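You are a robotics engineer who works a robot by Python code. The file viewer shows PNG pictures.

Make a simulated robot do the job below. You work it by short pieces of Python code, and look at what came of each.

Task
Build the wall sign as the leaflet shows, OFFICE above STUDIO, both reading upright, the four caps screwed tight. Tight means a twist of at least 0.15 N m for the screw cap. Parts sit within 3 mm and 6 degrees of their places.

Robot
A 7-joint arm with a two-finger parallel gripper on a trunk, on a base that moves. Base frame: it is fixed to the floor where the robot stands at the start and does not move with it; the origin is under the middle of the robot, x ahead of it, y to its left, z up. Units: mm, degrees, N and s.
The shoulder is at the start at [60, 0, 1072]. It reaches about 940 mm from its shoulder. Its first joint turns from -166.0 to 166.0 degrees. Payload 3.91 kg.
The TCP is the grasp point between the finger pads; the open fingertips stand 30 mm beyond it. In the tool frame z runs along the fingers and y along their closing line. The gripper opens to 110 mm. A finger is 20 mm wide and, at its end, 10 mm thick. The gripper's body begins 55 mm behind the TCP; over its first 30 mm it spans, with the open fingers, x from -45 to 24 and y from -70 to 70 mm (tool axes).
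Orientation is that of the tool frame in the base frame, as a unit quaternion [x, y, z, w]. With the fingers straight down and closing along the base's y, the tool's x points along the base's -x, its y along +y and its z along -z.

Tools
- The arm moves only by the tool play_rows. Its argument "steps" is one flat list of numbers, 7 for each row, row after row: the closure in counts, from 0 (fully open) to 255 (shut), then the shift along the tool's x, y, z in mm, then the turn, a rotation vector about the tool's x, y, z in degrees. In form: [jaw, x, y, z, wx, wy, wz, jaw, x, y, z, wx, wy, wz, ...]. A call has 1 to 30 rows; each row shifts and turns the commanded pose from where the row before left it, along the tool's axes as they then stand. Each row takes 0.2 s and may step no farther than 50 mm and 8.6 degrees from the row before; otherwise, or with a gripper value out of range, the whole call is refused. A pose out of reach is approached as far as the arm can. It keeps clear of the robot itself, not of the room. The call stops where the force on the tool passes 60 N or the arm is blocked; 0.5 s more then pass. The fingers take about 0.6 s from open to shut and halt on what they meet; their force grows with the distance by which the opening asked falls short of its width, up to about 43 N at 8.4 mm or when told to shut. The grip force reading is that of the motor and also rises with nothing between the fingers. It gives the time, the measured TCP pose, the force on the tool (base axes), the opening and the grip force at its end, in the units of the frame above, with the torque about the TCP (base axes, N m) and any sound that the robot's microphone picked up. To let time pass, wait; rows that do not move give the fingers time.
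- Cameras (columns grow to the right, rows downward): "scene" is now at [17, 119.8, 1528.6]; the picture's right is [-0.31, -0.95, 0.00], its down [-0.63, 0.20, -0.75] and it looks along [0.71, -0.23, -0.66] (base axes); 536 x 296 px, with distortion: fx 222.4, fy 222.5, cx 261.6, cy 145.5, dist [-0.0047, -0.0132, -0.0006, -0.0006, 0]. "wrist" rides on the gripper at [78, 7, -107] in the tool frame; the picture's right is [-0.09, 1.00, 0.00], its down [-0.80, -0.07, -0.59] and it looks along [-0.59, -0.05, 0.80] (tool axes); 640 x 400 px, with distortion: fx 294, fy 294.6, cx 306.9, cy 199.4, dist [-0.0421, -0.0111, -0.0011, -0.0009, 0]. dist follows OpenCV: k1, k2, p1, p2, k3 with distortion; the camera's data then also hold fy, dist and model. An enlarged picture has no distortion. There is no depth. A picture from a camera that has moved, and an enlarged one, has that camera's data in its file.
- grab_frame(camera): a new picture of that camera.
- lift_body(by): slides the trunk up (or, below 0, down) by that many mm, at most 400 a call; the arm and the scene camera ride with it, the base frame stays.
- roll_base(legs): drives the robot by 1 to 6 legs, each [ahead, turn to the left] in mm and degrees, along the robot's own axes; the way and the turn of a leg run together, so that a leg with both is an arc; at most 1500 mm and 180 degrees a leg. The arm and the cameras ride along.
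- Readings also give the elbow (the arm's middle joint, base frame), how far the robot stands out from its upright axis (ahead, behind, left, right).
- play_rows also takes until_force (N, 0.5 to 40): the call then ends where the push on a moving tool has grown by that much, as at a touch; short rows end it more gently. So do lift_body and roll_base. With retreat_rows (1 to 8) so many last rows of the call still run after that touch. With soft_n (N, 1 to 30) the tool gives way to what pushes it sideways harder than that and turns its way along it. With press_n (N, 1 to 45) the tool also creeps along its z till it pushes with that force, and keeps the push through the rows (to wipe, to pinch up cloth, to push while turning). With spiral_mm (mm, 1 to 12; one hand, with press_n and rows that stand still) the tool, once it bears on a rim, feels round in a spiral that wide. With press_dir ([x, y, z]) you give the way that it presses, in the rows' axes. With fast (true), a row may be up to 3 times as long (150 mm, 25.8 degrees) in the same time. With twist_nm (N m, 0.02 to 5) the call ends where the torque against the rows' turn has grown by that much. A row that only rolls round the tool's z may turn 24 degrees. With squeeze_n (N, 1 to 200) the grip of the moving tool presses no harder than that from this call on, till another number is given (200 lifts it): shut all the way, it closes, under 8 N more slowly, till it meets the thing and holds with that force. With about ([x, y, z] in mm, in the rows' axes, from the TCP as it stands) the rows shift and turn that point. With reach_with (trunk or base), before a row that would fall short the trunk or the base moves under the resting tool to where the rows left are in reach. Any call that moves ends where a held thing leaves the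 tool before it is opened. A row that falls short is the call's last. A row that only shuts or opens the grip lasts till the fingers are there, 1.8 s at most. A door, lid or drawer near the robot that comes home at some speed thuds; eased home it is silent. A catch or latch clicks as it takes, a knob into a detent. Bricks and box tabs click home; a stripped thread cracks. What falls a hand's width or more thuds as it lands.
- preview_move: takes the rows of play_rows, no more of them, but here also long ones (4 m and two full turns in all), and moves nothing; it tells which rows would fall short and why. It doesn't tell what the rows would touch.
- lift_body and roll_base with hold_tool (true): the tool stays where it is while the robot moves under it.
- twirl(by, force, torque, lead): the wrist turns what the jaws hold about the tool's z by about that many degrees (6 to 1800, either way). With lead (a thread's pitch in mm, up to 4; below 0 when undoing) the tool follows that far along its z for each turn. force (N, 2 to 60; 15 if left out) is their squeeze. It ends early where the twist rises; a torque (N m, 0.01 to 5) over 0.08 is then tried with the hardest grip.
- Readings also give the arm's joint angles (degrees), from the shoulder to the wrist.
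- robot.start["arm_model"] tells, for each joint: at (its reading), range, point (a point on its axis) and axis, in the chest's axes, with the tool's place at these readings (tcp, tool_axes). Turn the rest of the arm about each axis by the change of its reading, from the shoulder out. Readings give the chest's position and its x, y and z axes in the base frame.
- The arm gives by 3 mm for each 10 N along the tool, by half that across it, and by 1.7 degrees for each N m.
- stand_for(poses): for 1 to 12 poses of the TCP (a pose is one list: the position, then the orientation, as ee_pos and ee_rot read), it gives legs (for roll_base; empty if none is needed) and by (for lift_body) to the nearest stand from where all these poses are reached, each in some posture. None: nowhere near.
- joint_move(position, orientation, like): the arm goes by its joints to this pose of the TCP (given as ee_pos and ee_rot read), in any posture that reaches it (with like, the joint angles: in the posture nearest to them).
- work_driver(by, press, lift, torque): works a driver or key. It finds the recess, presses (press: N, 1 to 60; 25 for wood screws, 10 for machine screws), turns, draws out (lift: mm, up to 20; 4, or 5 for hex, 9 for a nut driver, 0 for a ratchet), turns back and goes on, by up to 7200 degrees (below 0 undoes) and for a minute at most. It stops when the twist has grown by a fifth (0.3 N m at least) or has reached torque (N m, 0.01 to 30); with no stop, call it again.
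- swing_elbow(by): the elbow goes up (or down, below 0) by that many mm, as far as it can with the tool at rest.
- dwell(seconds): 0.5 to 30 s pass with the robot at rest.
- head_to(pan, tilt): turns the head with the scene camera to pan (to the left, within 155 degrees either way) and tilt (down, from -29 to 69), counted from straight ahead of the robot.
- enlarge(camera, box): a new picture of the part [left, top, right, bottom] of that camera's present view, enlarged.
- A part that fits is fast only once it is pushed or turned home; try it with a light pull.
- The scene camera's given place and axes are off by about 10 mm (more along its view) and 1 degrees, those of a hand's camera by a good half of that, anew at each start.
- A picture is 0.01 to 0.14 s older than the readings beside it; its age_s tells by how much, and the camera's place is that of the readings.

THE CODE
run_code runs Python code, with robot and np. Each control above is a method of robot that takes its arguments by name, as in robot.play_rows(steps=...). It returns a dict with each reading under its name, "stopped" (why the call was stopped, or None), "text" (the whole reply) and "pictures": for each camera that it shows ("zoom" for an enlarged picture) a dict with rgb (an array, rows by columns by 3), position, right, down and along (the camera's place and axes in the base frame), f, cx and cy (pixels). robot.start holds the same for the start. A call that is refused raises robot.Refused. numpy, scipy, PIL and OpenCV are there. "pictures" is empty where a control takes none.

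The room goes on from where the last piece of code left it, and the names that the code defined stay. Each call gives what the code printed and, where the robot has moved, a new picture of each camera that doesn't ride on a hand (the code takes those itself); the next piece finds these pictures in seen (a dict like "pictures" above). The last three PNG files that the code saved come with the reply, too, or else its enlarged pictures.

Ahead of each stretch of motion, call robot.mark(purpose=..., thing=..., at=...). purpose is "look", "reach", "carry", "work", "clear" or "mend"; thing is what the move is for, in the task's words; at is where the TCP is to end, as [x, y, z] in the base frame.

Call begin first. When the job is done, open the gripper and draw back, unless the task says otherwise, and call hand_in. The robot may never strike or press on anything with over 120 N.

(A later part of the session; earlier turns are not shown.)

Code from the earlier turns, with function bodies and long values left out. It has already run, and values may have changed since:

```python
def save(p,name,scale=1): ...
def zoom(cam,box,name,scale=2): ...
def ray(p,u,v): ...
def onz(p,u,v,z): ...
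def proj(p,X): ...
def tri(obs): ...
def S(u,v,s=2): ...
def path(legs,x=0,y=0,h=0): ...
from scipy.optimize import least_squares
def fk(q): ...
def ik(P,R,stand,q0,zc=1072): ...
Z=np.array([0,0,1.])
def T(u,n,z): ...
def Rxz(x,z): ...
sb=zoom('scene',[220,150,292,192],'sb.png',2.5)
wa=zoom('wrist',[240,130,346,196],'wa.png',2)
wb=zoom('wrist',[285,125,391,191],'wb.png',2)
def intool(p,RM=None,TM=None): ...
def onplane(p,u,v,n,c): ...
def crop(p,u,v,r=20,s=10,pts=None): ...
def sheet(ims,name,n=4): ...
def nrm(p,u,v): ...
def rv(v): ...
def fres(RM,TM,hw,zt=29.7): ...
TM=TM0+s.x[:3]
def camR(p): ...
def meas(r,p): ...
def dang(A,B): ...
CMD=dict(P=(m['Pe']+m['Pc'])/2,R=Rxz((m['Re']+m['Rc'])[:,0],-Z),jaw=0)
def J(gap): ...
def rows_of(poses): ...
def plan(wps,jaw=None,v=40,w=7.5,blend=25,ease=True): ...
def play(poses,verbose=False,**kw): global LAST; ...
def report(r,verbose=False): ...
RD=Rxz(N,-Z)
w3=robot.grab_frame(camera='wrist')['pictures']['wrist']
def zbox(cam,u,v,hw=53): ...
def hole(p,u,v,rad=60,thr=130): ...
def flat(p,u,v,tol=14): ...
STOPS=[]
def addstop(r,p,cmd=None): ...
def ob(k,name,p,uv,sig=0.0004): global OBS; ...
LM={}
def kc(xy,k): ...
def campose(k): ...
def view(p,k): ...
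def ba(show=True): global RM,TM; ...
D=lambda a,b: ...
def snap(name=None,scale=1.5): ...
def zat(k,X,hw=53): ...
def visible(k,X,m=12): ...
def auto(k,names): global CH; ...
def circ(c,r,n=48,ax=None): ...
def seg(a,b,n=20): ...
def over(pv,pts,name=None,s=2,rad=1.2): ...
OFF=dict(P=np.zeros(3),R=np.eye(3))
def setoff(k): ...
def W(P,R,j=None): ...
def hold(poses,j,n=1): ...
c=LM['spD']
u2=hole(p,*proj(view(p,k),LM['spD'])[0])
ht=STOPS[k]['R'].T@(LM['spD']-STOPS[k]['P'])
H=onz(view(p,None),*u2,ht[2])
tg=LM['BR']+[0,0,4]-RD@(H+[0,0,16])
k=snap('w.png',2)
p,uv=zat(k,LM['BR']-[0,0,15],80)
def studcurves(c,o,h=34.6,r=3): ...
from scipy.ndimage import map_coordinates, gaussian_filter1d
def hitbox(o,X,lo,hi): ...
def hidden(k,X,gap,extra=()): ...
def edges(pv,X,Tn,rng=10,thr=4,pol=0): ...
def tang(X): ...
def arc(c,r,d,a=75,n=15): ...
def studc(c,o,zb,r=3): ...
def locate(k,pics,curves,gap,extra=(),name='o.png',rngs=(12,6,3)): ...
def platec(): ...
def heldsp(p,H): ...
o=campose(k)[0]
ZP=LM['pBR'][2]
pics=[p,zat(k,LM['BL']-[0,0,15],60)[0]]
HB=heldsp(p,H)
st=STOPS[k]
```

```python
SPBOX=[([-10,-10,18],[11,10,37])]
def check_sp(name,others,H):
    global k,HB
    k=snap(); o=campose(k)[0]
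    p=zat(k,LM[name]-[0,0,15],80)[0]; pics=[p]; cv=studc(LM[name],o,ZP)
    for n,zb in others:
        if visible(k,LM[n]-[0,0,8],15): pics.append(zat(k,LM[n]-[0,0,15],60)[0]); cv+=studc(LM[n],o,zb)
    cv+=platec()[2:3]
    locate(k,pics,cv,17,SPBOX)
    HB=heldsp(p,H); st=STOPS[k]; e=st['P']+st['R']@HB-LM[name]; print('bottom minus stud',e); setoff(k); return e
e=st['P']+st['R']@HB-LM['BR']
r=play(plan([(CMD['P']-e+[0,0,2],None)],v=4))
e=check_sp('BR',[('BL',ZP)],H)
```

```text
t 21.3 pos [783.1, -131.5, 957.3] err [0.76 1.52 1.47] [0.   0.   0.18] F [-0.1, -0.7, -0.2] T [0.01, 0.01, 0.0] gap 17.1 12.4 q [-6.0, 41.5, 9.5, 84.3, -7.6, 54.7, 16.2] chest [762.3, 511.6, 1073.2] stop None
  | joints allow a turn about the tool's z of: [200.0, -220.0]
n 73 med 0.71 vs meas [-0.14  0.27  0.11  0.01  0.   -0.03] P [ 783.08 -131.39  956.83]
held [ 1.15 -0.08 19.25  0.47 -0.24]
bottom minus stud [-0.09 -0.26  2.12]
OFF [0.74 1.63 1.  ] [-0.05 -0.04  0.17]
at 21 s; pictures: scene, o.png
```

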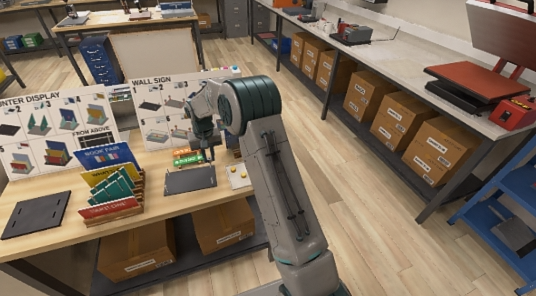

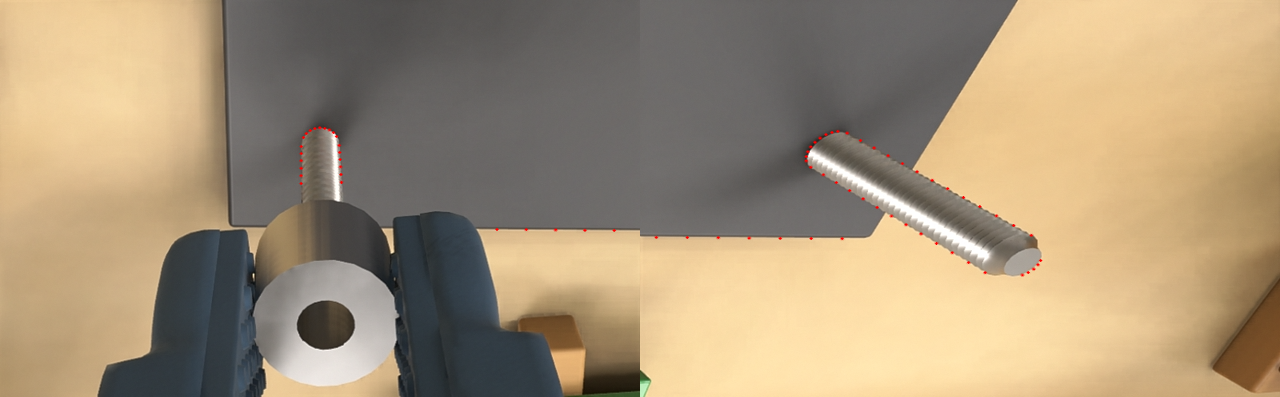

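```python
def down(dxy,dz,first=2,step=5):
    P=CMD['P']+[dxy[0],dxy[1],-first]; n=max(1,int(np.ceil((dz-first)/step)))
    return [(P-[0,0,(dz-first)*i/n],CMD['R'],CMD['jaw']) for i in range(n+1)]
r=play(down(-e,e[2]+LM['BR'][2]-ZP-0.4),until_force=4)
k=snap(); p=zat(k,LM['BR']-[0,0,15],80)[0]; save(p,'o.png',1.3)
def szoom(X,hw=45): 
    return zbox('scene',*proj(view(s2,'s'),X)[0],hw)
s2=robot.grab_frame(camera='scene')['pictures']['scene']
save(szoom(LM['BR']-[0,0,20]),'s.png',1.5)
```

```text
t 23.3 pos [782.4, -132.6, 920.3] err [-0.04  0.16  0.87] [0.   0.   0.18] F [0.7, 1.1, 1.3] T [0.01, -0.06, -0.01] gap 17.1 12.3 q [-6.3, 44.5, 9.0, 85.3, -8.0, 50.7, 16.4] chest [762.4, 511.8, 1073.3] stop None
  | joints allow a turn about the tool's z of: [200.0, -220.0]
at 23 s; pictures: scene, o.png, s.png
```

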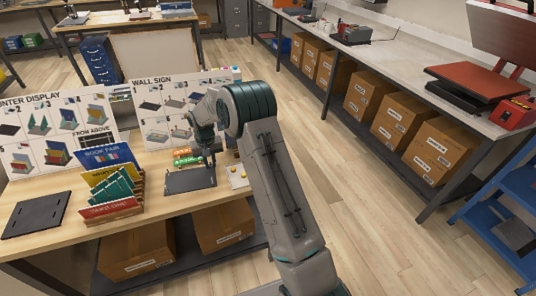

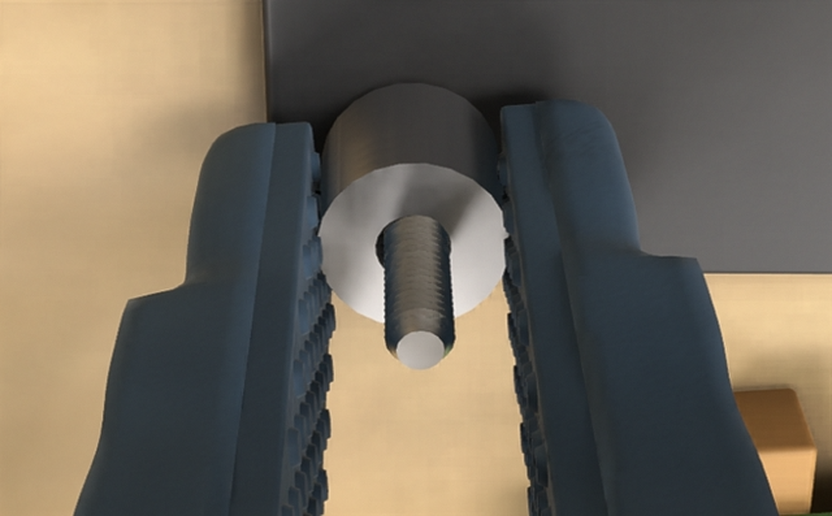

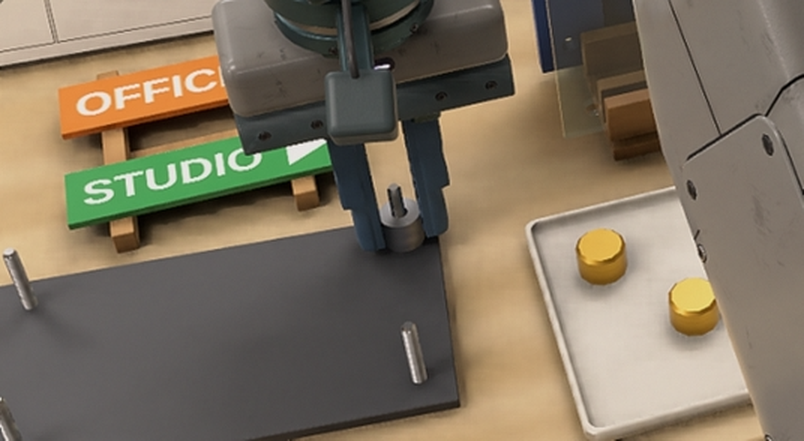

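```python
OFF.update(P=np.zeros(3),R=np.eye(3))
robot.mark(purpose='clear',thing='first spacer',at=[783,-132,965])
r=play(hold([],J(24)))
c=LM['spC']; robot.mark(purpose='reach',thing='second spacer',at=[round(c[0]),round(c[1]),918])
P=CMD['P']
r=play(plan([([P[0],P[1],975],RD),([720,-75,972],RD),W([c[0],c[1],960],RD),W([c[0],c[1],938],RD)],v=35,blend=22))
k=snap('w.png'); auto(k,['spA','spB','spC']); ba(False); setoff(k); print(STOPS[k]['P'],LM['spC'])
```

```text
t 24.0 pos [782.1, -133.7, 918.9] err [-0.34 -0.94 -0.53] [0.   0.   0.18] F [0.9, 0.1, 0.2] T [-0.01, -0.01, 0.0] gap 24.2 0.1 q [-6.3, 44.6, 9.0, 85.3, -8.0, 50.6, 16.4] chest [762.3, 511.6, 1073.2] stop None
  | mean force: [0.5, 0.8, 0.54]
  | joints allow a turn about the tool's z of: [200.0, -220.0]
t 26.9 pos [543.9, -63.4, 937.5] err [ 0.72  1.72 -0.5 ] [0.   0.   0.35] F [0.5, -0.4, 0.8] T [-0.02, -0.02, -0.03] gap 24.2 0.0 q [19.0, 39.4, 8.7, 91.9, -7.1, 49.2, -8.9] chest [762.3, 511.8, 1073.4] stop None
  | joints allow a turn about the tool's z of: [230.0, -200.0]
spA none
spB [-0.6 -7.6]; spC [-0.3 -6.3]; 
rms 0.46 finger 0.4 TM [  76.23    3.93 -100.57] rot [0.39 0.15 0.27] k% [-0.22 -0.29 -0.31] scene [ 4.79 14.   16.43  0.7  -0.05 -0.29  0.23]
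outliers []
OFF [-0.16  1.14 -0.88] [-0.03 -0.07  0.26]
[543.02 -63.98 937.12] [543.23 -64.93 898.72]
at 27 s; pictures: scene, w.png, ch.png
```

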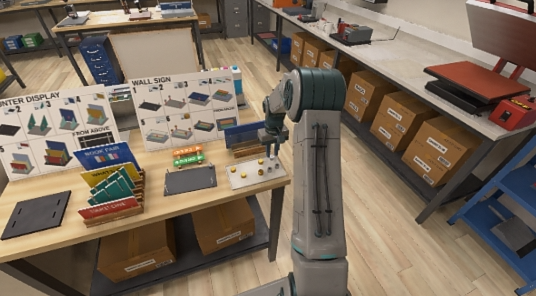

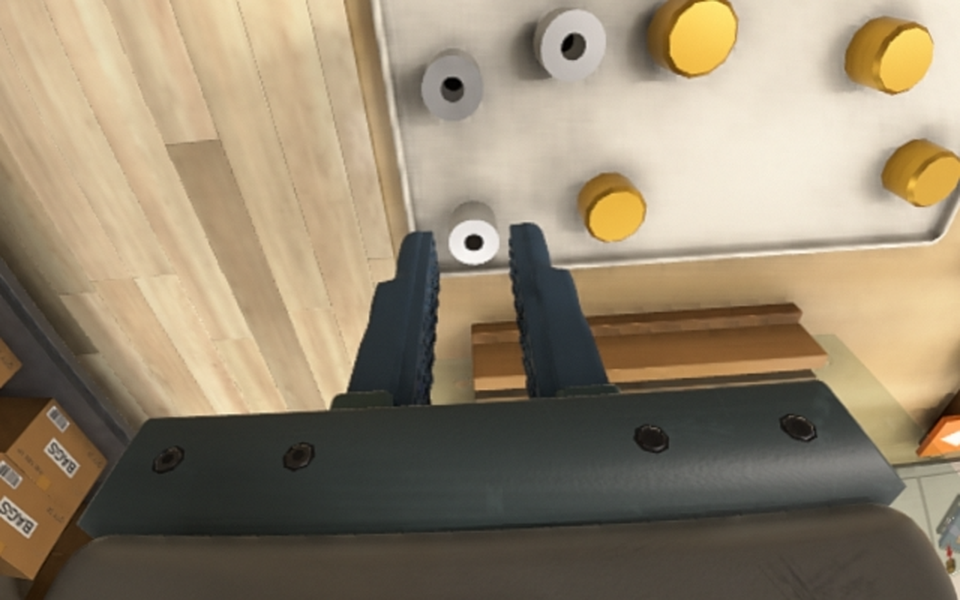

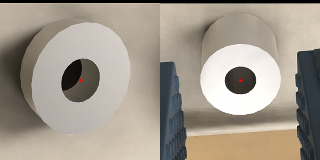

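```python
print(tri([(view(sb,'s'),*S(1000,75,2.5)),(view(wa,0),*S(246,750)),(view(w3,1),*S(431,336)),(view(STOPS[2]['pic'],2),*S(241,307,1.5))]))
print(tri([(view(sb,'s'),*S(131,281,2.5)),(view(wb,0),*S(1170,688)),(view(w3,1),*S(823,306)),(view(STOPS[2]['pic'],2),*S(713,276,1.5)),(view(STOPS[k]['pic'],k),*S(938,243,1.5))]))
```

```text
(array([518.19, -81.29, 885.68]), [0.0, 0.3, 0.2, 0.1])
(array([ 731.22, -112.15,  887.04]), [0.4, 0.5, 1.0, 0.2, 0.6])
at 27 s; pictures: none, as the robot has not moved
```

```python
def grab_sp(name,z=920):
    global H
    c=LM[name]
    r=play(hold(plan([W([c[0],c[1],z],RD)],v=18),255),squeeze_n=15)
    H=np.array([0,0,z-c[2]]); assert 15.5<r['finger_gap']<18.5
def carry_sp(stud,what,off):
    OFF.update(P=np.array(off,float),R=rv([0,0,0.2]))
    tg=LM[stud]+[0,0,5]-RD@(H+[0,0,16]); P=CMD['P']
    robot.mark(purpose='carry',thing=what,at=list(np.round(tg-[0,0,39])))
    return play(plan([([P[0]+3,P[1],980],RD),W(tg+[0,0,18],RD),W(tg,RD)],v=38,blend=22))
grab_sp('spC')
carry_sp('BL','second spacer onto the back left stud',[0.7,1.6,1.0])
e=check_sp('BL',[('BR',ZP+18)],H); save(STOPS[k]['pic'],'w.png',1.5)
```

```text
t 28.7 pos [544.5, -66.0, 921.2] err [1.11 0.07 0.32] [-0.12 -0.14  0.03] F [0.3, 0.2, -0.3] T [-0.01, -0.02, -0.01] gap 16.5 12.0 q [18.5, 40.9, 8.3, 92.2, -7.2, 47.4, -8.1] chest [762.2, 511.7, 1073.4] stop None
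  | joints allow a turn about the tool's z of: [230.0, -200.0]
t 32.2 pos [938.3, -165.5, 960.2] err [ 0.38  3.08 -0.48] [-0.09 -0.08 -0.03] F [-0.1, -0.9, 0.3] T [-0.02, 0.03, 0.01] gap 16.5 12.5 q [-20.1, 50.5, 11.0, 66.3, -9.4, 63.9, 30.4] chest [762.5, 511.8, 1073.4] stop None
  | joints allow a turn about the tool's z of: [170.0, -220.0]
n 56 med 0.73 vs meas [-0.69  0.36  0.5   0.02 -0.01 -0.09] P [ 937.53 -165.14  960.44]
held [-0.05 -0.12 22.03  0.04 -0.02]
bottom minus stud [-1.18  1.78  3.01]
OFF [-0.39  3.44 -0.24] [-0.02 -0.06 -0.13]
at 32 s; pictures: scene, o.png, w.png
```

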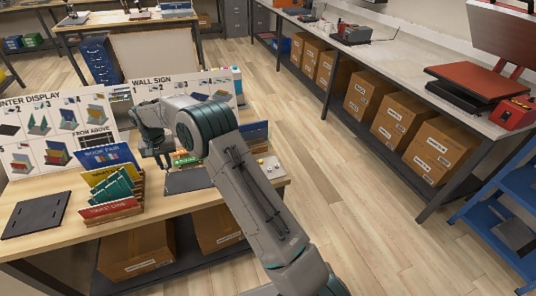

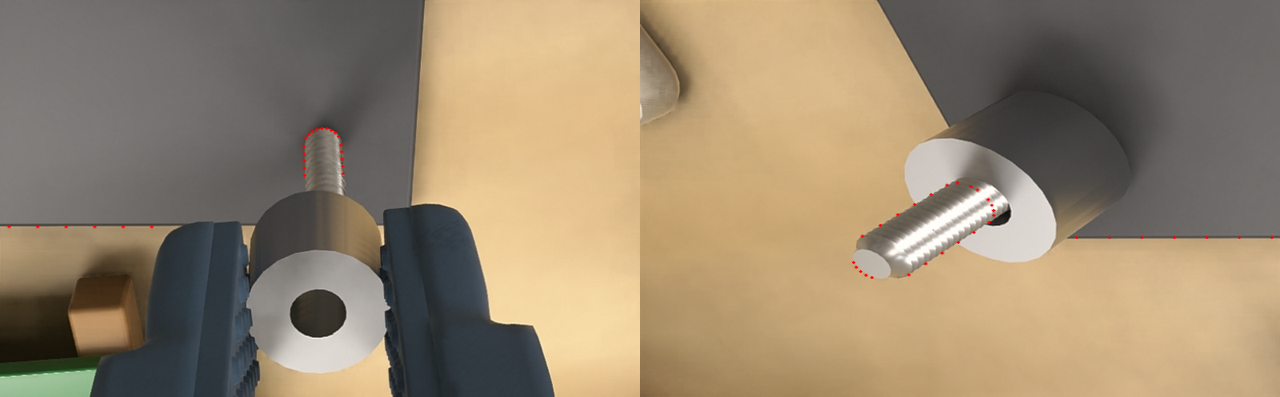

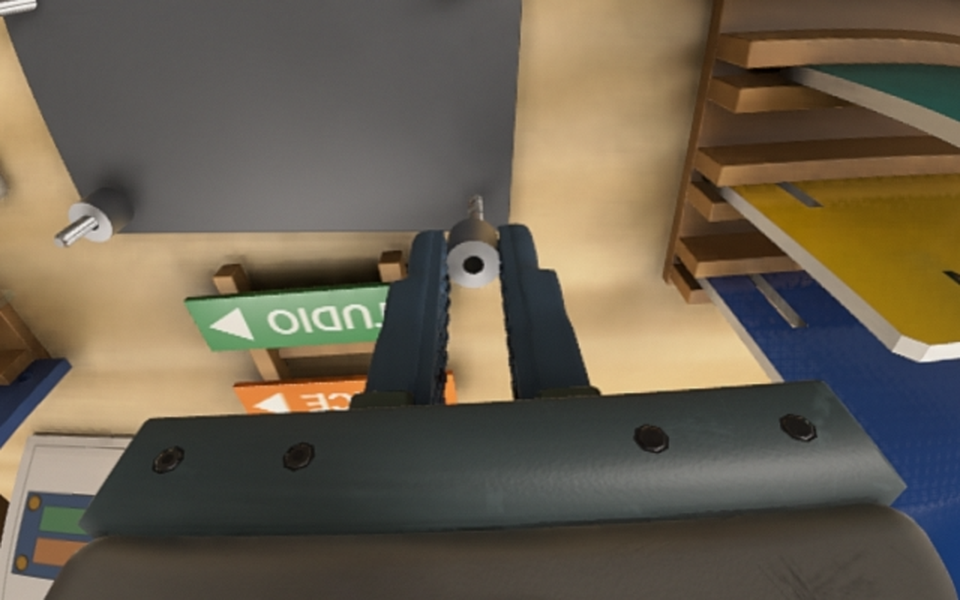

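```python
def down(dxy,dz,lead=(1,2.5),step=5):
    P=CMD['P']+[dxy[0],dxy[1],0]; n=max(1,int(np.ceil((dz-lead[-1])/step)))
    zs=list(lead[:-1])+list(np.linspace(lead[-1],dz,n+1))
    return [(P-[0,0,z],CMD['R'],CMD['jaw']) for z in zs]
r=play(down(-e,e[2]+LM['BL'][2]-ZP-0.8),until_force=4)
k=snap(); p=zat(k,LM['BL']-[0,0,15],80)[0]; save(p,'o.png',1)
```

```text
t 33.6 pos [938.7, -168.0, 956.6] err [-0.4   2.36 32.75] [-0.09 -0.07  0.06] F [0.2, -0.2, 0.0] T [-0.03, -0.02, 0.03] gap 16.2 12.2 q [-20.1, 51.2, 10.9, 65.6, -9.4, 63.9, 30.3] chest [762.4, 511.4, 1073.3] stop stopped in row 4: the force on the tool changed by as much as was asked; the commanded pose now lies on the row's line, as far along as the tool got
  | joints allow a turn about the tool's z of: [170.0, -220.0]
  | stopped in row 4: the force on the tool changed by as much as was asked; the commanded pose now lies on the row's line, as far along as the tool got
at 34 s; pictures: scene, o.png
```

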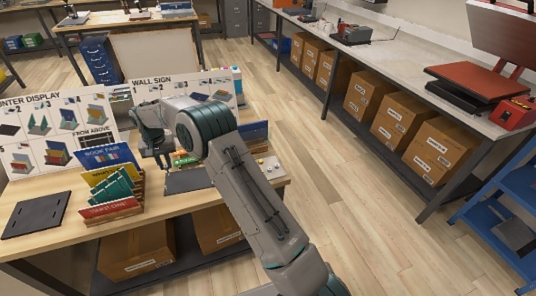

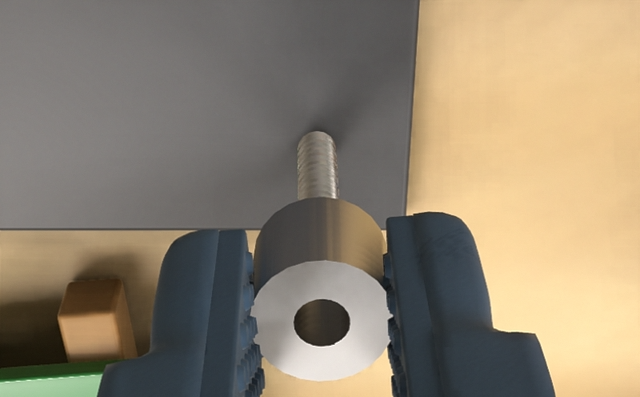

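```python
CMD['P'][2]=LAST['ee_pos'][2]-OFF['P'][2]
e=check_sp('BL',[('BR',ZP+16)],H)
p=zat(k,LM['BL']-[0,0,8],53)[0]; st=STOPS[k]
hb=st['P']+st['R']@HB
over(view(p,k),studc(LM['BL'],campose(k)[0],ZP)+[circ(hb,9),circ(hb+[0,0,16],9),circ(hb+[0,0,16],3.5)],'o.png',s=2);
ps=szoom(LM['BL']); over(view(ps,'s'),[circ(hb,9,20)],'s.png',s=2);
```

```text
n 60 med 0.63 vs meas [ 0.28  1.02  1.35  0.04 -0.   -0.01] P [ 938.67 -167.37  957.81]
held [-0.17 -0.14 21.89 -0.27  1.7 ]
bottom minus stud [ 0.13 -0.13  0.53]
OFF [-0.43  2.99  0.97] [-0.07 -0.14 -0.  ]
at 34 s; pictures: o.png, s.png
```

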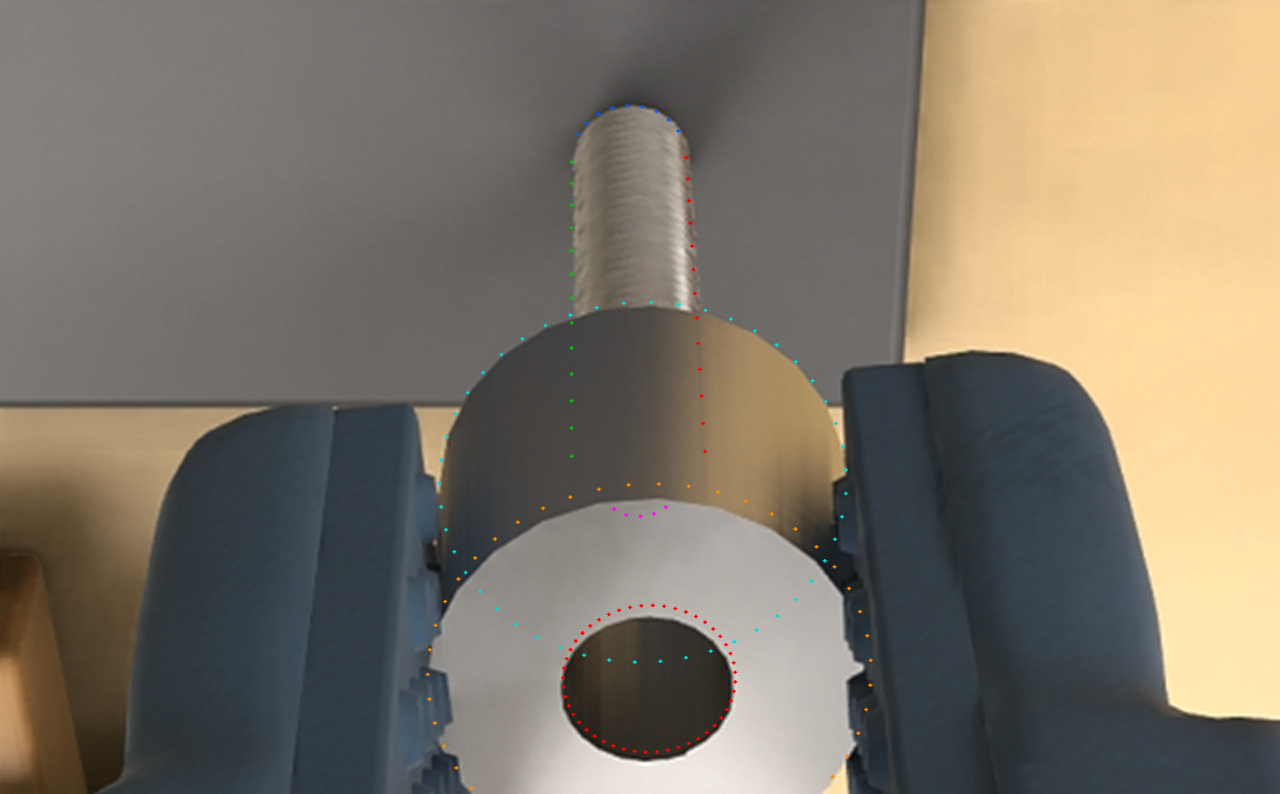

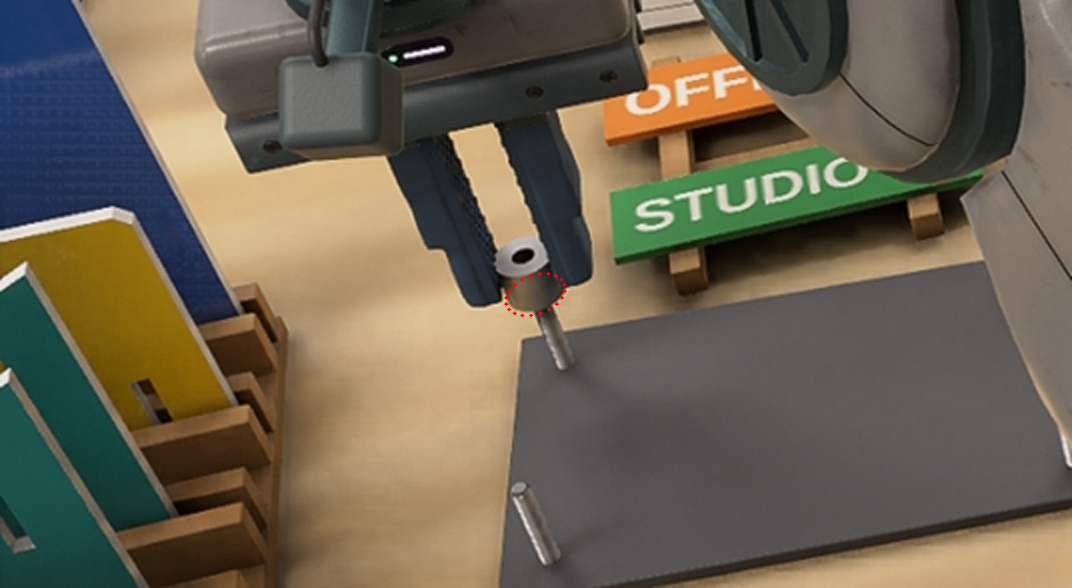

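```python
r=play(down([-0.03,0.4],e[2]+LM['BL'][2]-ZP-0.8,lead=(0.1,1.5)),until_force=5)
k=snap(); p=zat(k,LM['BL']-[0,0,15],80)[0]; save(p,'o.png',1)
```

```text
t 35.8 pos [939.4, -169.0, 923.7] err [0.33 0.96 1.21] [-0.09 -0.07  0.06] F [-0.3, 0.1, 0.8] T [-0.04, 0.05, -0.04] gap 16.2 12.3 q [-20.3, 53.6, 10.5, 66.7, -9.6, 60.3, 30.5] chest [762.3, 511.7, 1073.4] stop None
  | joints allow a turn about the tool's z of: [170.0, -230.0]
at 36 s; pictures: scene, o.png
```

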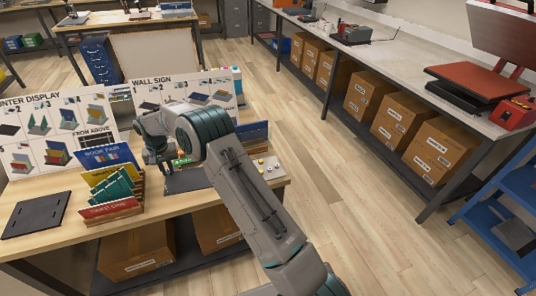

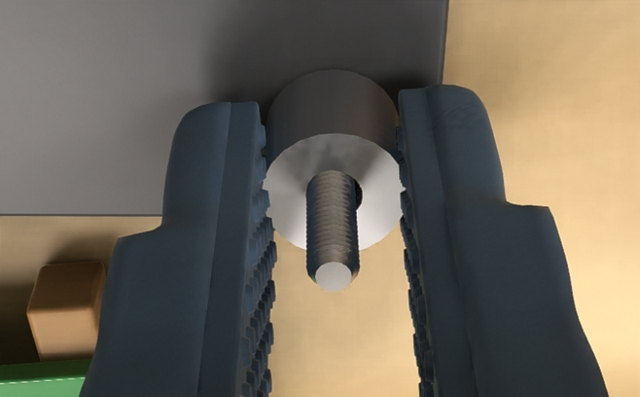

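```python
o=campose(k)[0]
locate(k,[p,zat(k,LM['BR']-[0,0,15],60)[0]],studc(LM['BL'],o,ZP+17)+studc(LM['BR'],o,ZP+16)+platec()[1:3],17,[],name=None); setoff(k)
def release_to(what,nxt,name):
    P=CMD['P']; robot.mark(purpose='clear',thing=what,at=[round(P[0]),round(P[1]),975])
    play(hold([],J(24)))
    OFF.update(P=np.array([0,0.5,-0.6]),R=rv([0,0,0.2]))
    c=LM[name]; robot.mark(purpose='reach',thing=nxt,at=[round(c[0]),round(c[1]),918])
    return play(plan([([P[0],P[1],978],RD),W([c[0],c[1],964],RD),W([c[0],c[1],938],RD)],v=38,blend=22))
release_to('second spacer','third spacer','spA')
k=snap('w.png'); auto(k,['spA','spB']); ba(False); setoff(k); print(STOPS[k]['P'],LM['spA'])
def platecheck():
    p=robot.enlarge(camera='scene',box=[155,158,227,200])['pictures']['zoom']
    over(view(p,'s'),platec()+[circ(LM[n],1.8,8) for n in ('FL','FR','BL','BR')],'s.png',s=2); return p
platecheck();
```

```text
n 55 med 0.34 vs meas [-1.12  0.24 -1.33  0.01  0.    0.02] P [ 938.82 -168.44  921.98]
OFF [-0.24  1.52 -0.51] [-0.1  -0.1   0.05]
t 36.4 pos [939.6, -169.1, 923.5] err [0.53 0.86 1.01] [-0.09 -0.07  0.06] F [0.5, -0.1, 0.0] T [0.02, 0.04, -0.02] gap 24.4 0.1 q [-20.4, 53.6, 10.5, 66.7, -9.6, 60.3, 30.5] chest [762.3, 511.6, 1073.4] stop None
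  | mean force: [-0.16, -0.01, 0.16]
  | joints allow a turn about the tool's z of: [170.0, -230.0]
t 40.1 pos [548.2, -13.1, 941.0] err [0.37 1.4  2.4 ] [-0.09 -0.07  0.06] F [0.0, -0.7, 0.5] T [-0.04, 0.02, 0.01] gap 24.4 0.1 q [20.3, 33.1, 7.5, 102.9, -5.6, 44.3, -10.8] chest [762.2, 511.6, 1073.4] stop None
  | joints allow a turn about the tool's z of: [240.0, -210.0]
spA [ -7.4 -11. ]; spB [ -7.4 -11.5]; 
rms 0.45 finger 0.43 TM [  76.13    3.95 -100.49] rot [0.39 0.17 0.28] k% [-0.12 -0.3  -0.3 ] scene [ 5.22 14.6  17.05  0.72 -0.05 -0.31  0.24]
outliers []
OFF [-0.19  0.84  2.26] [-0.04 -0.14 -0.  ]
[547.64 -13.66 940.86] [547.63 -13.85 898.35]
at 40 s; pictures: scene, w.png, ch.png, s.png
```

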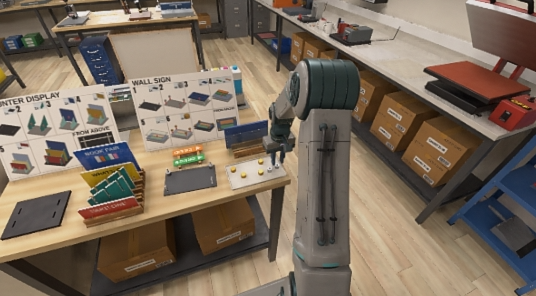

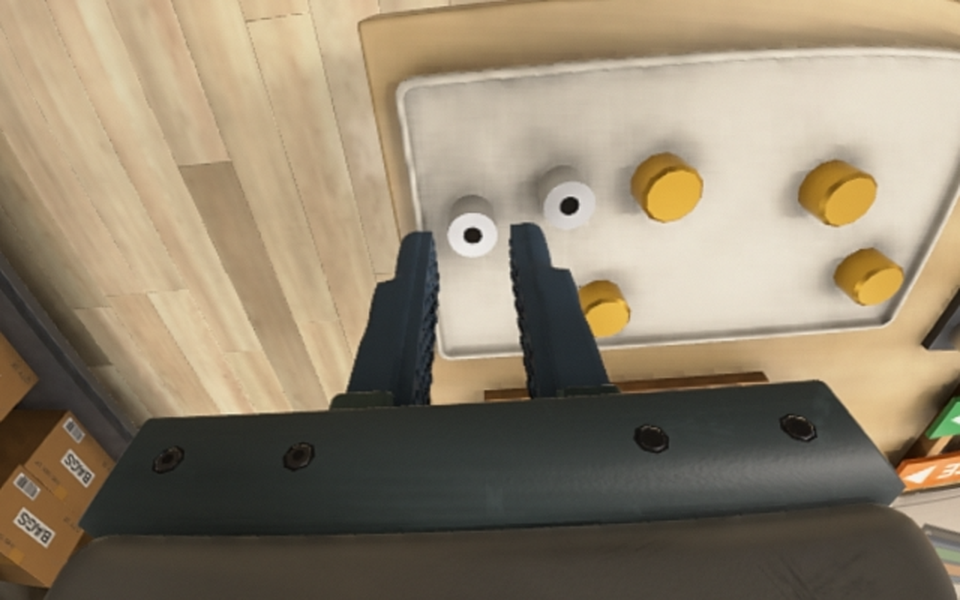

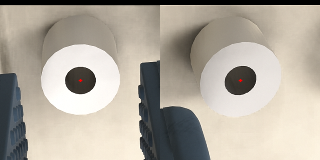

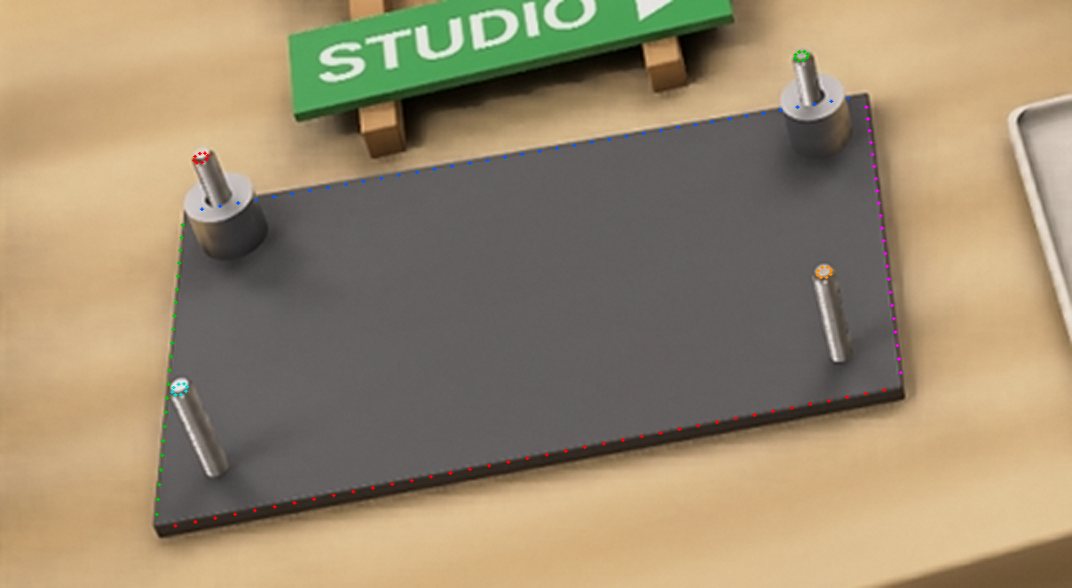

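```python
ZP=LM['pBR'][2]; print(ZP,LM['FL'],D('FL','FR'),D('FL','BL'))
OFF['P'][1]-=0.5; OFF['P'][2]-=0.4
grab_sp('spA',919.5)
carry_sp('FL','third spacer onto the front left stud',[-0.3,2.5,1.5])
e=check_sp('FL',[('FR',ZP),('BR',ZP+16)],H); save(STOPS[k]['pic'],'w.png',1.5)
```

```text
884.3928324740796 [957.55 -89.41 919.1 ] 160.19 79.87
t 42.0 pos [547.8, -13.6, 918.8] err [-0.02  0.6   1.16] [-0.03  0.02 -0.14] F [0.2, 0.6, 1.1] T [-0.01, -0.02, 0.02] gap 17.3 13.0 q [20.6, 35.3, 8.2, 103.6, -7.4, 41.5, -9.3] chest [761.1, 511.2, 1073.7] stop None
  | joints allow a turn about the tool's z of: [240.0, -200.0]
t 45.5 pos [959.0, -90.5, 961.6] err [1.15 1.41 1.85] [-0.09 -0.07  0.22] F [-0.6, 0.3, 0.6] T [0.0, 0.03, -0.03] gap 17.3 12.9 q [-21.6, 40.9, 12.5, 85.1, -9.9, 55.0, 35.9] chest [761.7, 512.9, 1072.2] stop None
  | joints allow a turn about the tool's z of: [180.0, -240.0]
n 101 med 0.62 vs meas [ 0.69  1.49  0.53  0.01 -0.03  0.06] P [958.62 -89.61 961.33]
held [-1.59 -0.13 20.21 -0.01  0.02]
bottom minus stud [ 0.82 -1.76  6.01]
OFF [0.77 2.3  1.57] [-0.01 -0.15  0.25]
at 46 s; pictures: scene, o.png, w.png
```

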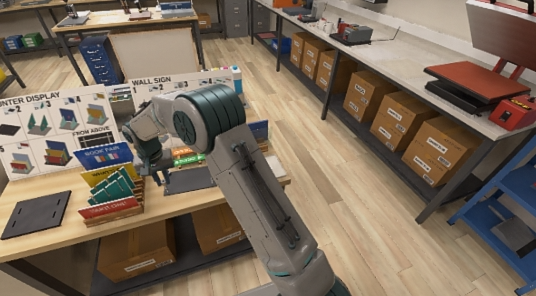

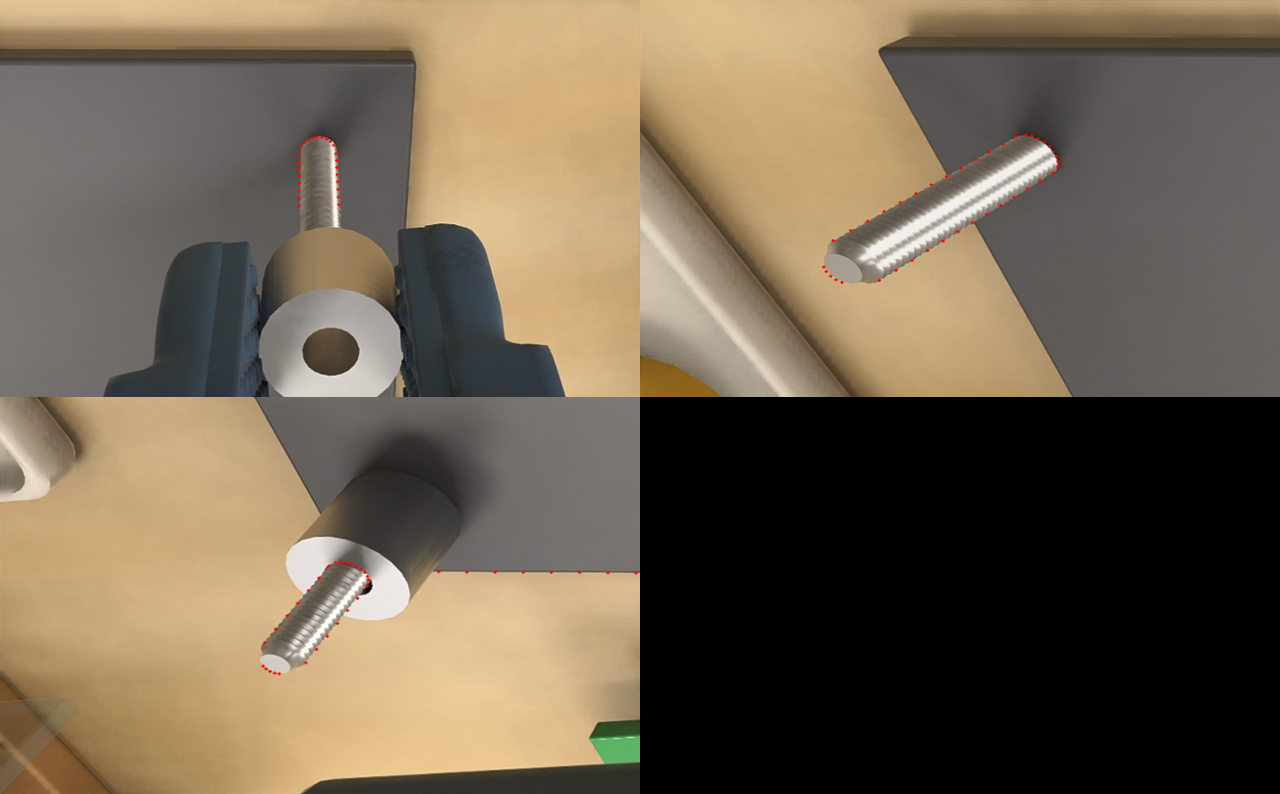

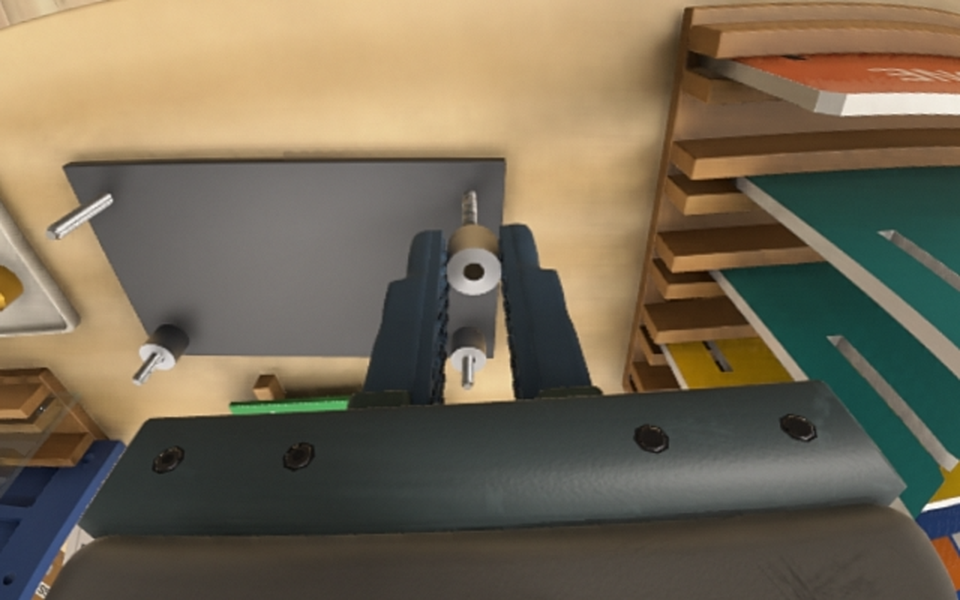

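```python
def studtop(k,n):
    p,uv=zat(k,LM[n]); pv=view(p,k); x=np.r_[LM[n][:2],1.75]
    try:
        u2=flat(p,*uv,tol=10); x[:2]=onz(pv,*u2,LM[n][2])[:2]
    except Exception: return
    print(n,(u2-uv).round(1),end='; '); ob(k,n,p,u2,0.0005)
CH=[]
for n in ('FR','BR','BL'): studtop(k,n)
sheet(CH,'ch.png',3); ba(False); ZP=LM['pBR'][2]; st=STOPS[k]
print(st['P'],{n:LM[n] for n in ('FL','FR','BL','BR')},ZP,D('FL','FR'),D('BL','BR'),D('FL','BL'),D('FR','BR'),D('FL','BR'),D('FR','BL'))
r=play(plan([(CMD['P']-e+[0,0.3,1.5],None)],v=8))
e=check_sp('FL',[('FR',ZP),('BR',ZP+16),('BL',ZP+16)],H)
```

```text
FR [ 3.1 -2.2]; BR [ 0.5 -2.1]; BL [ 1.2 -0.4]; rms 0.45 finger 0.5 TM [  76.17    4.1  -100.61] rot [0.45 0.22 0.37] k% [-0.22 -0.19 -0.25] scene [ 6.87 13.29 16.5   0.74  0.01 -0.43  0.26]
outliers []
[958.01 -90.64 960.83] {'FL': array([957.21, -90.03, 918.93]), 'FR': array([801.74, -52.55, 918.91]), 'BL': array([ 938.47, -167.64,  918.92]), 'BR': array([ 783.01, -130.25,  918.93])} 884.2752599698644 159.92 159.9 79.84 79.93 178.79 178.72
t 46.3 pos [955.5, -89.3, 955.9] err [-1.53  0.55  0.66] [-0.1  -0.24  0.06] F [0.9, 0.8, 0.2] T [-0.02, -0.01, 0.01] gap 17.3 12.6 q [-21.6, 40.9, 12.5, 85.9, -9.9, 54.1, 35.9] chest [761.7, 512.9, 1072.2] stop None
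  | joints allow a turn about the tool's z of: [180.0, -240.0]
n 111 med 0.41 vs meas [-0.13 -0.23 -0.   -0.06  0.03  0.15] P [956.76 -88.7  955.55]
held [-1.49 -0.08 20.05  0.02 -0.04]
bottom minus stud [-0.62 -0.21  0.57]
OFF [-0.27  1.14  0.3 ] [-0.1  -0.2   0.24]
at 46 s; pictures: scene, ch.png, o.png
```

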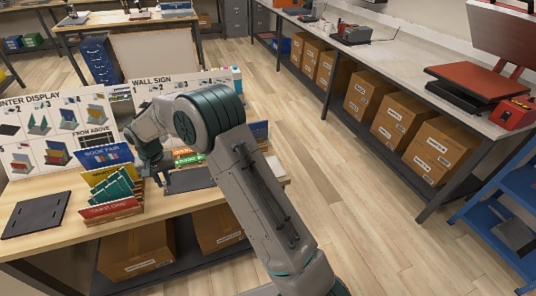

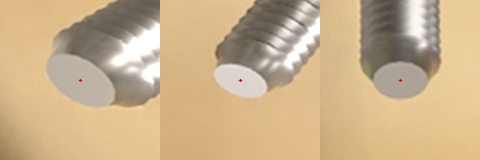

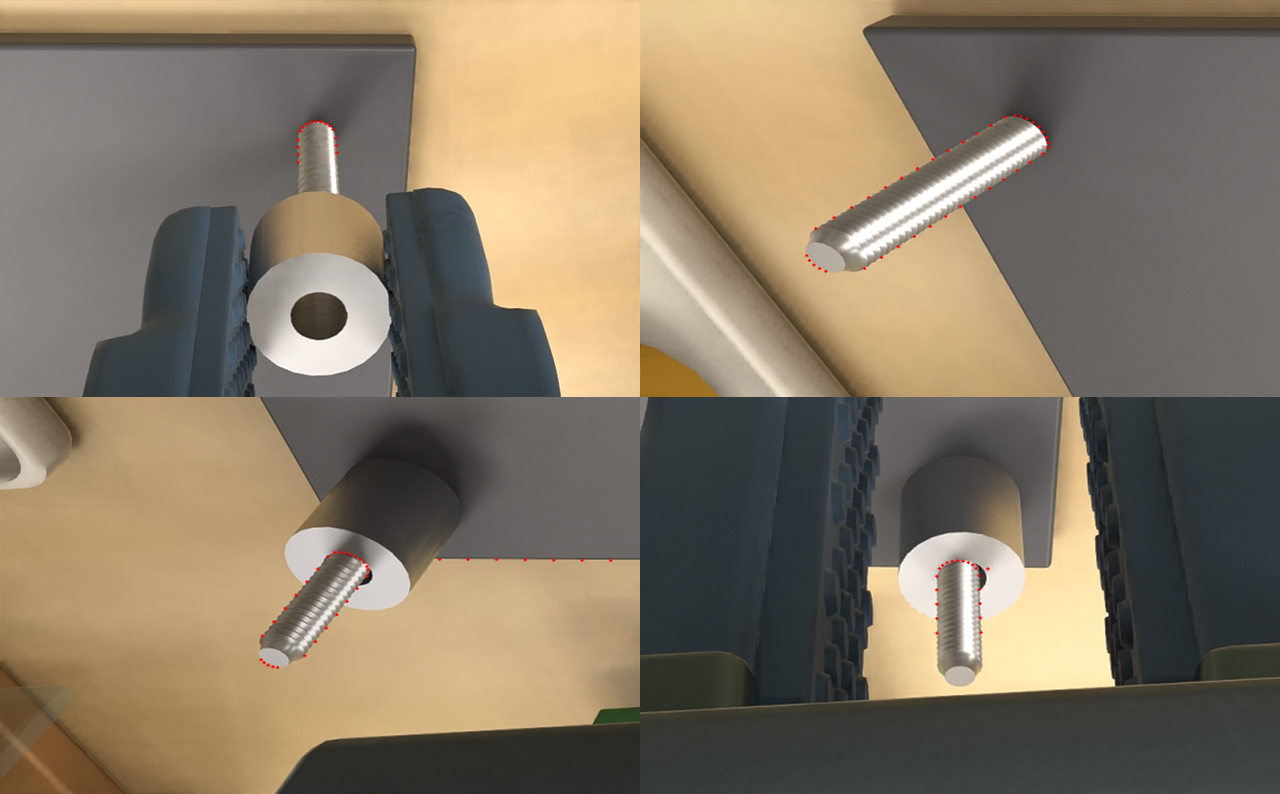

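```python
def fixstop():
    if LAST['stopped']: CMD['P'][2]=LAST['ee_pos'][2]-OFF['P'][2]
r=play(down(-e+[0,0.1,0],e[2]+LM['FL'][2]-ZP-1.0,lead=(0.0,1.5)),until_force=5); fixstop()
k=snap(); p=zat(k,LM['FL']-[0,0,15],80)[0]; save(p,'o.png',1)
```

```text
t 48.6 pos [958.0, -87.5, 921.7] err [0.35 2.04 0.68] [-0.09 -0.07  0.06] F [-0.1, 0.2, -0.8] T [-0.01, -0.01, -0.04] gap 17.3 12.6 q [-22.1, 43.6, 11.8, 87.1, -10.5, 50.2, 36.4] chest [761.8, 512.7, 1072.2] stop None
  | joints allow a turn about the tool's z of: [180.0, -240.0]
at 49 s; pictures: scene, o.png
```

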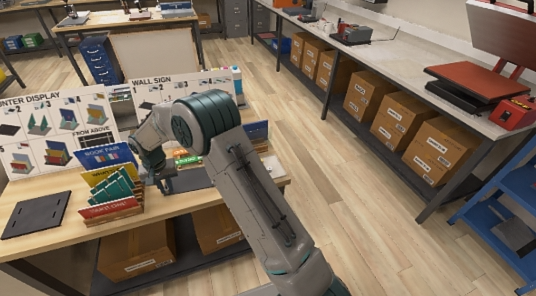

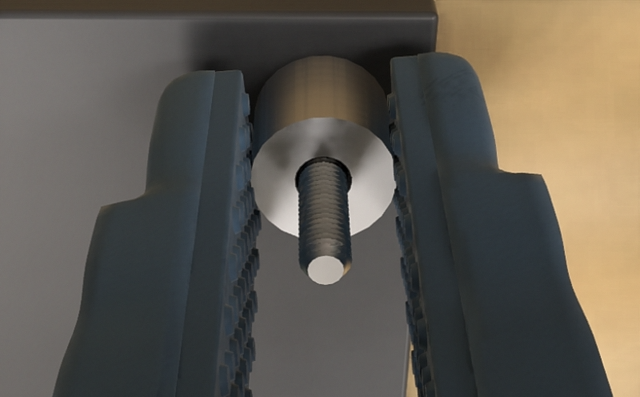

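```python
release_to('third spacer','fourth spacer','spB')
k=snap('w.png',1); auto(k,['spB']); ba(False); setoff(k); print(STOPS[k]['P'],LM['spB'],LM['cA'])
```

```text
t 49.1 pos [958.0, -87.3, 921.8] err [0.35 2.24 0.78] [-0.09 -0.07  0.06] F [0.9, 0.0, 0.7] T [-0.01, 0.02, 0.02] gap 24.4 0.0 q [-22.2, 43.7, 11.8, 87.1, -10.5, 50.2, 36.5] chest [761.7, 513.0, 1072.2] stop None
  | mean force: [0.38, -0.14, -0.05]
  | joints allow a turn about the tool's z of: [180.0, -240.0]
t 52.6 pos [584.4, -12.0, 939.4] err [ 1.22 -1.08  0.8 ] [-0.09 -0.07  0.06] F [-0.2, -0.5, -0.3] T [0.01, 0.03, -0.01] gap 24.4 0.0 q [18.1, 31.6, 9.5, 106.3, -7.1, 42.6, -5.8] chest [761.8, 513.0, 1072.5] stop None
  | joints allow a turn about the tool's z of: [230.0, -210.0]
spB [-0.4  0.9]; 
rms 0.45 finger 0.5 TM [  76.17    4.1  -100.61] rot [0.45 0.22 0.36] k% [-0.22 -0.19 -0.25] scene [ 6.86 13.29 16.49  0.73  0.01 -0.43  0.26]
outliers []
OFF [ 1.12 -0.18  0.28] [ 0.   -0.13  0.07]
[584.29 -11.1  938.88] [583.17 -10.44 898.44] [619.68 -15.74 897.13]
at 53 s; pictures: scene, w.png, ch.png
```

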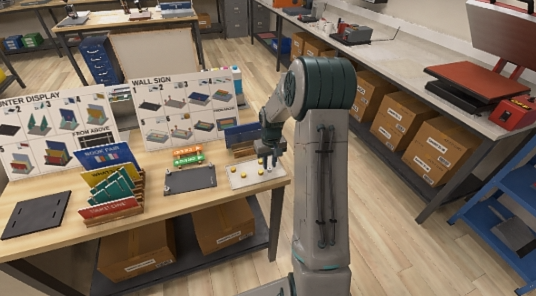

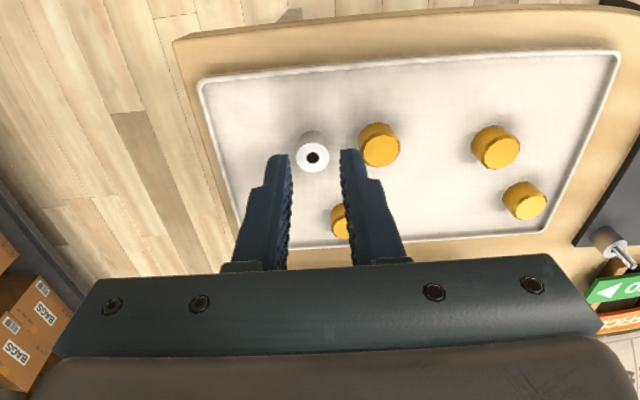

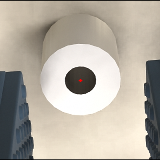

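```python
grab_sp('spB',919.5)
k=snap(); p=zat(k,LM['spB']-[0,0,6])[0]; H=heldsp(p,H)-[0,0,16]
carry_sp('FR','fourth spacer onto the front right stud',[0.3,0.5,2.5])
e=check_sp('FR',[('FL',ZP+16),('BR',ZP+16),('BL',ZP+16)],H)
```

```text
t 54.5 pos [582.7, -9.7, 921.0] err [0.65 0.56 1.78] [0.26 0.1  0.1 ] F [-0.3, 0.1, 0.1] T [0.03, 0.0, -0.01] gap 16.3 12.2 q [17.7, 33.5, 8.7, 107.0, -7.8, 40.1, -5.4] chest [761.7, 512.9, 1072.5] stop None
  | joints allow a turn about the tool's z of: [230.0, -210.0]
held [-1.12 -0.07 20.55 -0.06 -0.12]
t 56.9 pos [802.6, -50.6, 958.2] err [0.95 1.32 0.24] [-0.01 -0.16  0.06] F [0.2, 0.6, -0.7] T [-0.03, 0.02, 0.02] gap 16.3 12.5 q [-6.1, 31.4, 11.3, 103.1, -8.0, 46.2, 20.4] chest [761.7, 512.9, 1072.5] stop None
  | joints allow a turn about the tool's z of: [210.0, -230.0]
n 80 med 0.67 vs meas [-0.38  0.23  0.81 -0.    0.   -0.  ] P [801.9  -49.87 957.96]
held [-1.11 -0.09 20.53 -0.01 -0.1 ]
bottom minus stud [-0.02  1.58  2.52]
OFF [0.25 2.05 0.01] [ 0.02 -0.1  -0.01]
at 57 s; pictures: scene, o.png
```

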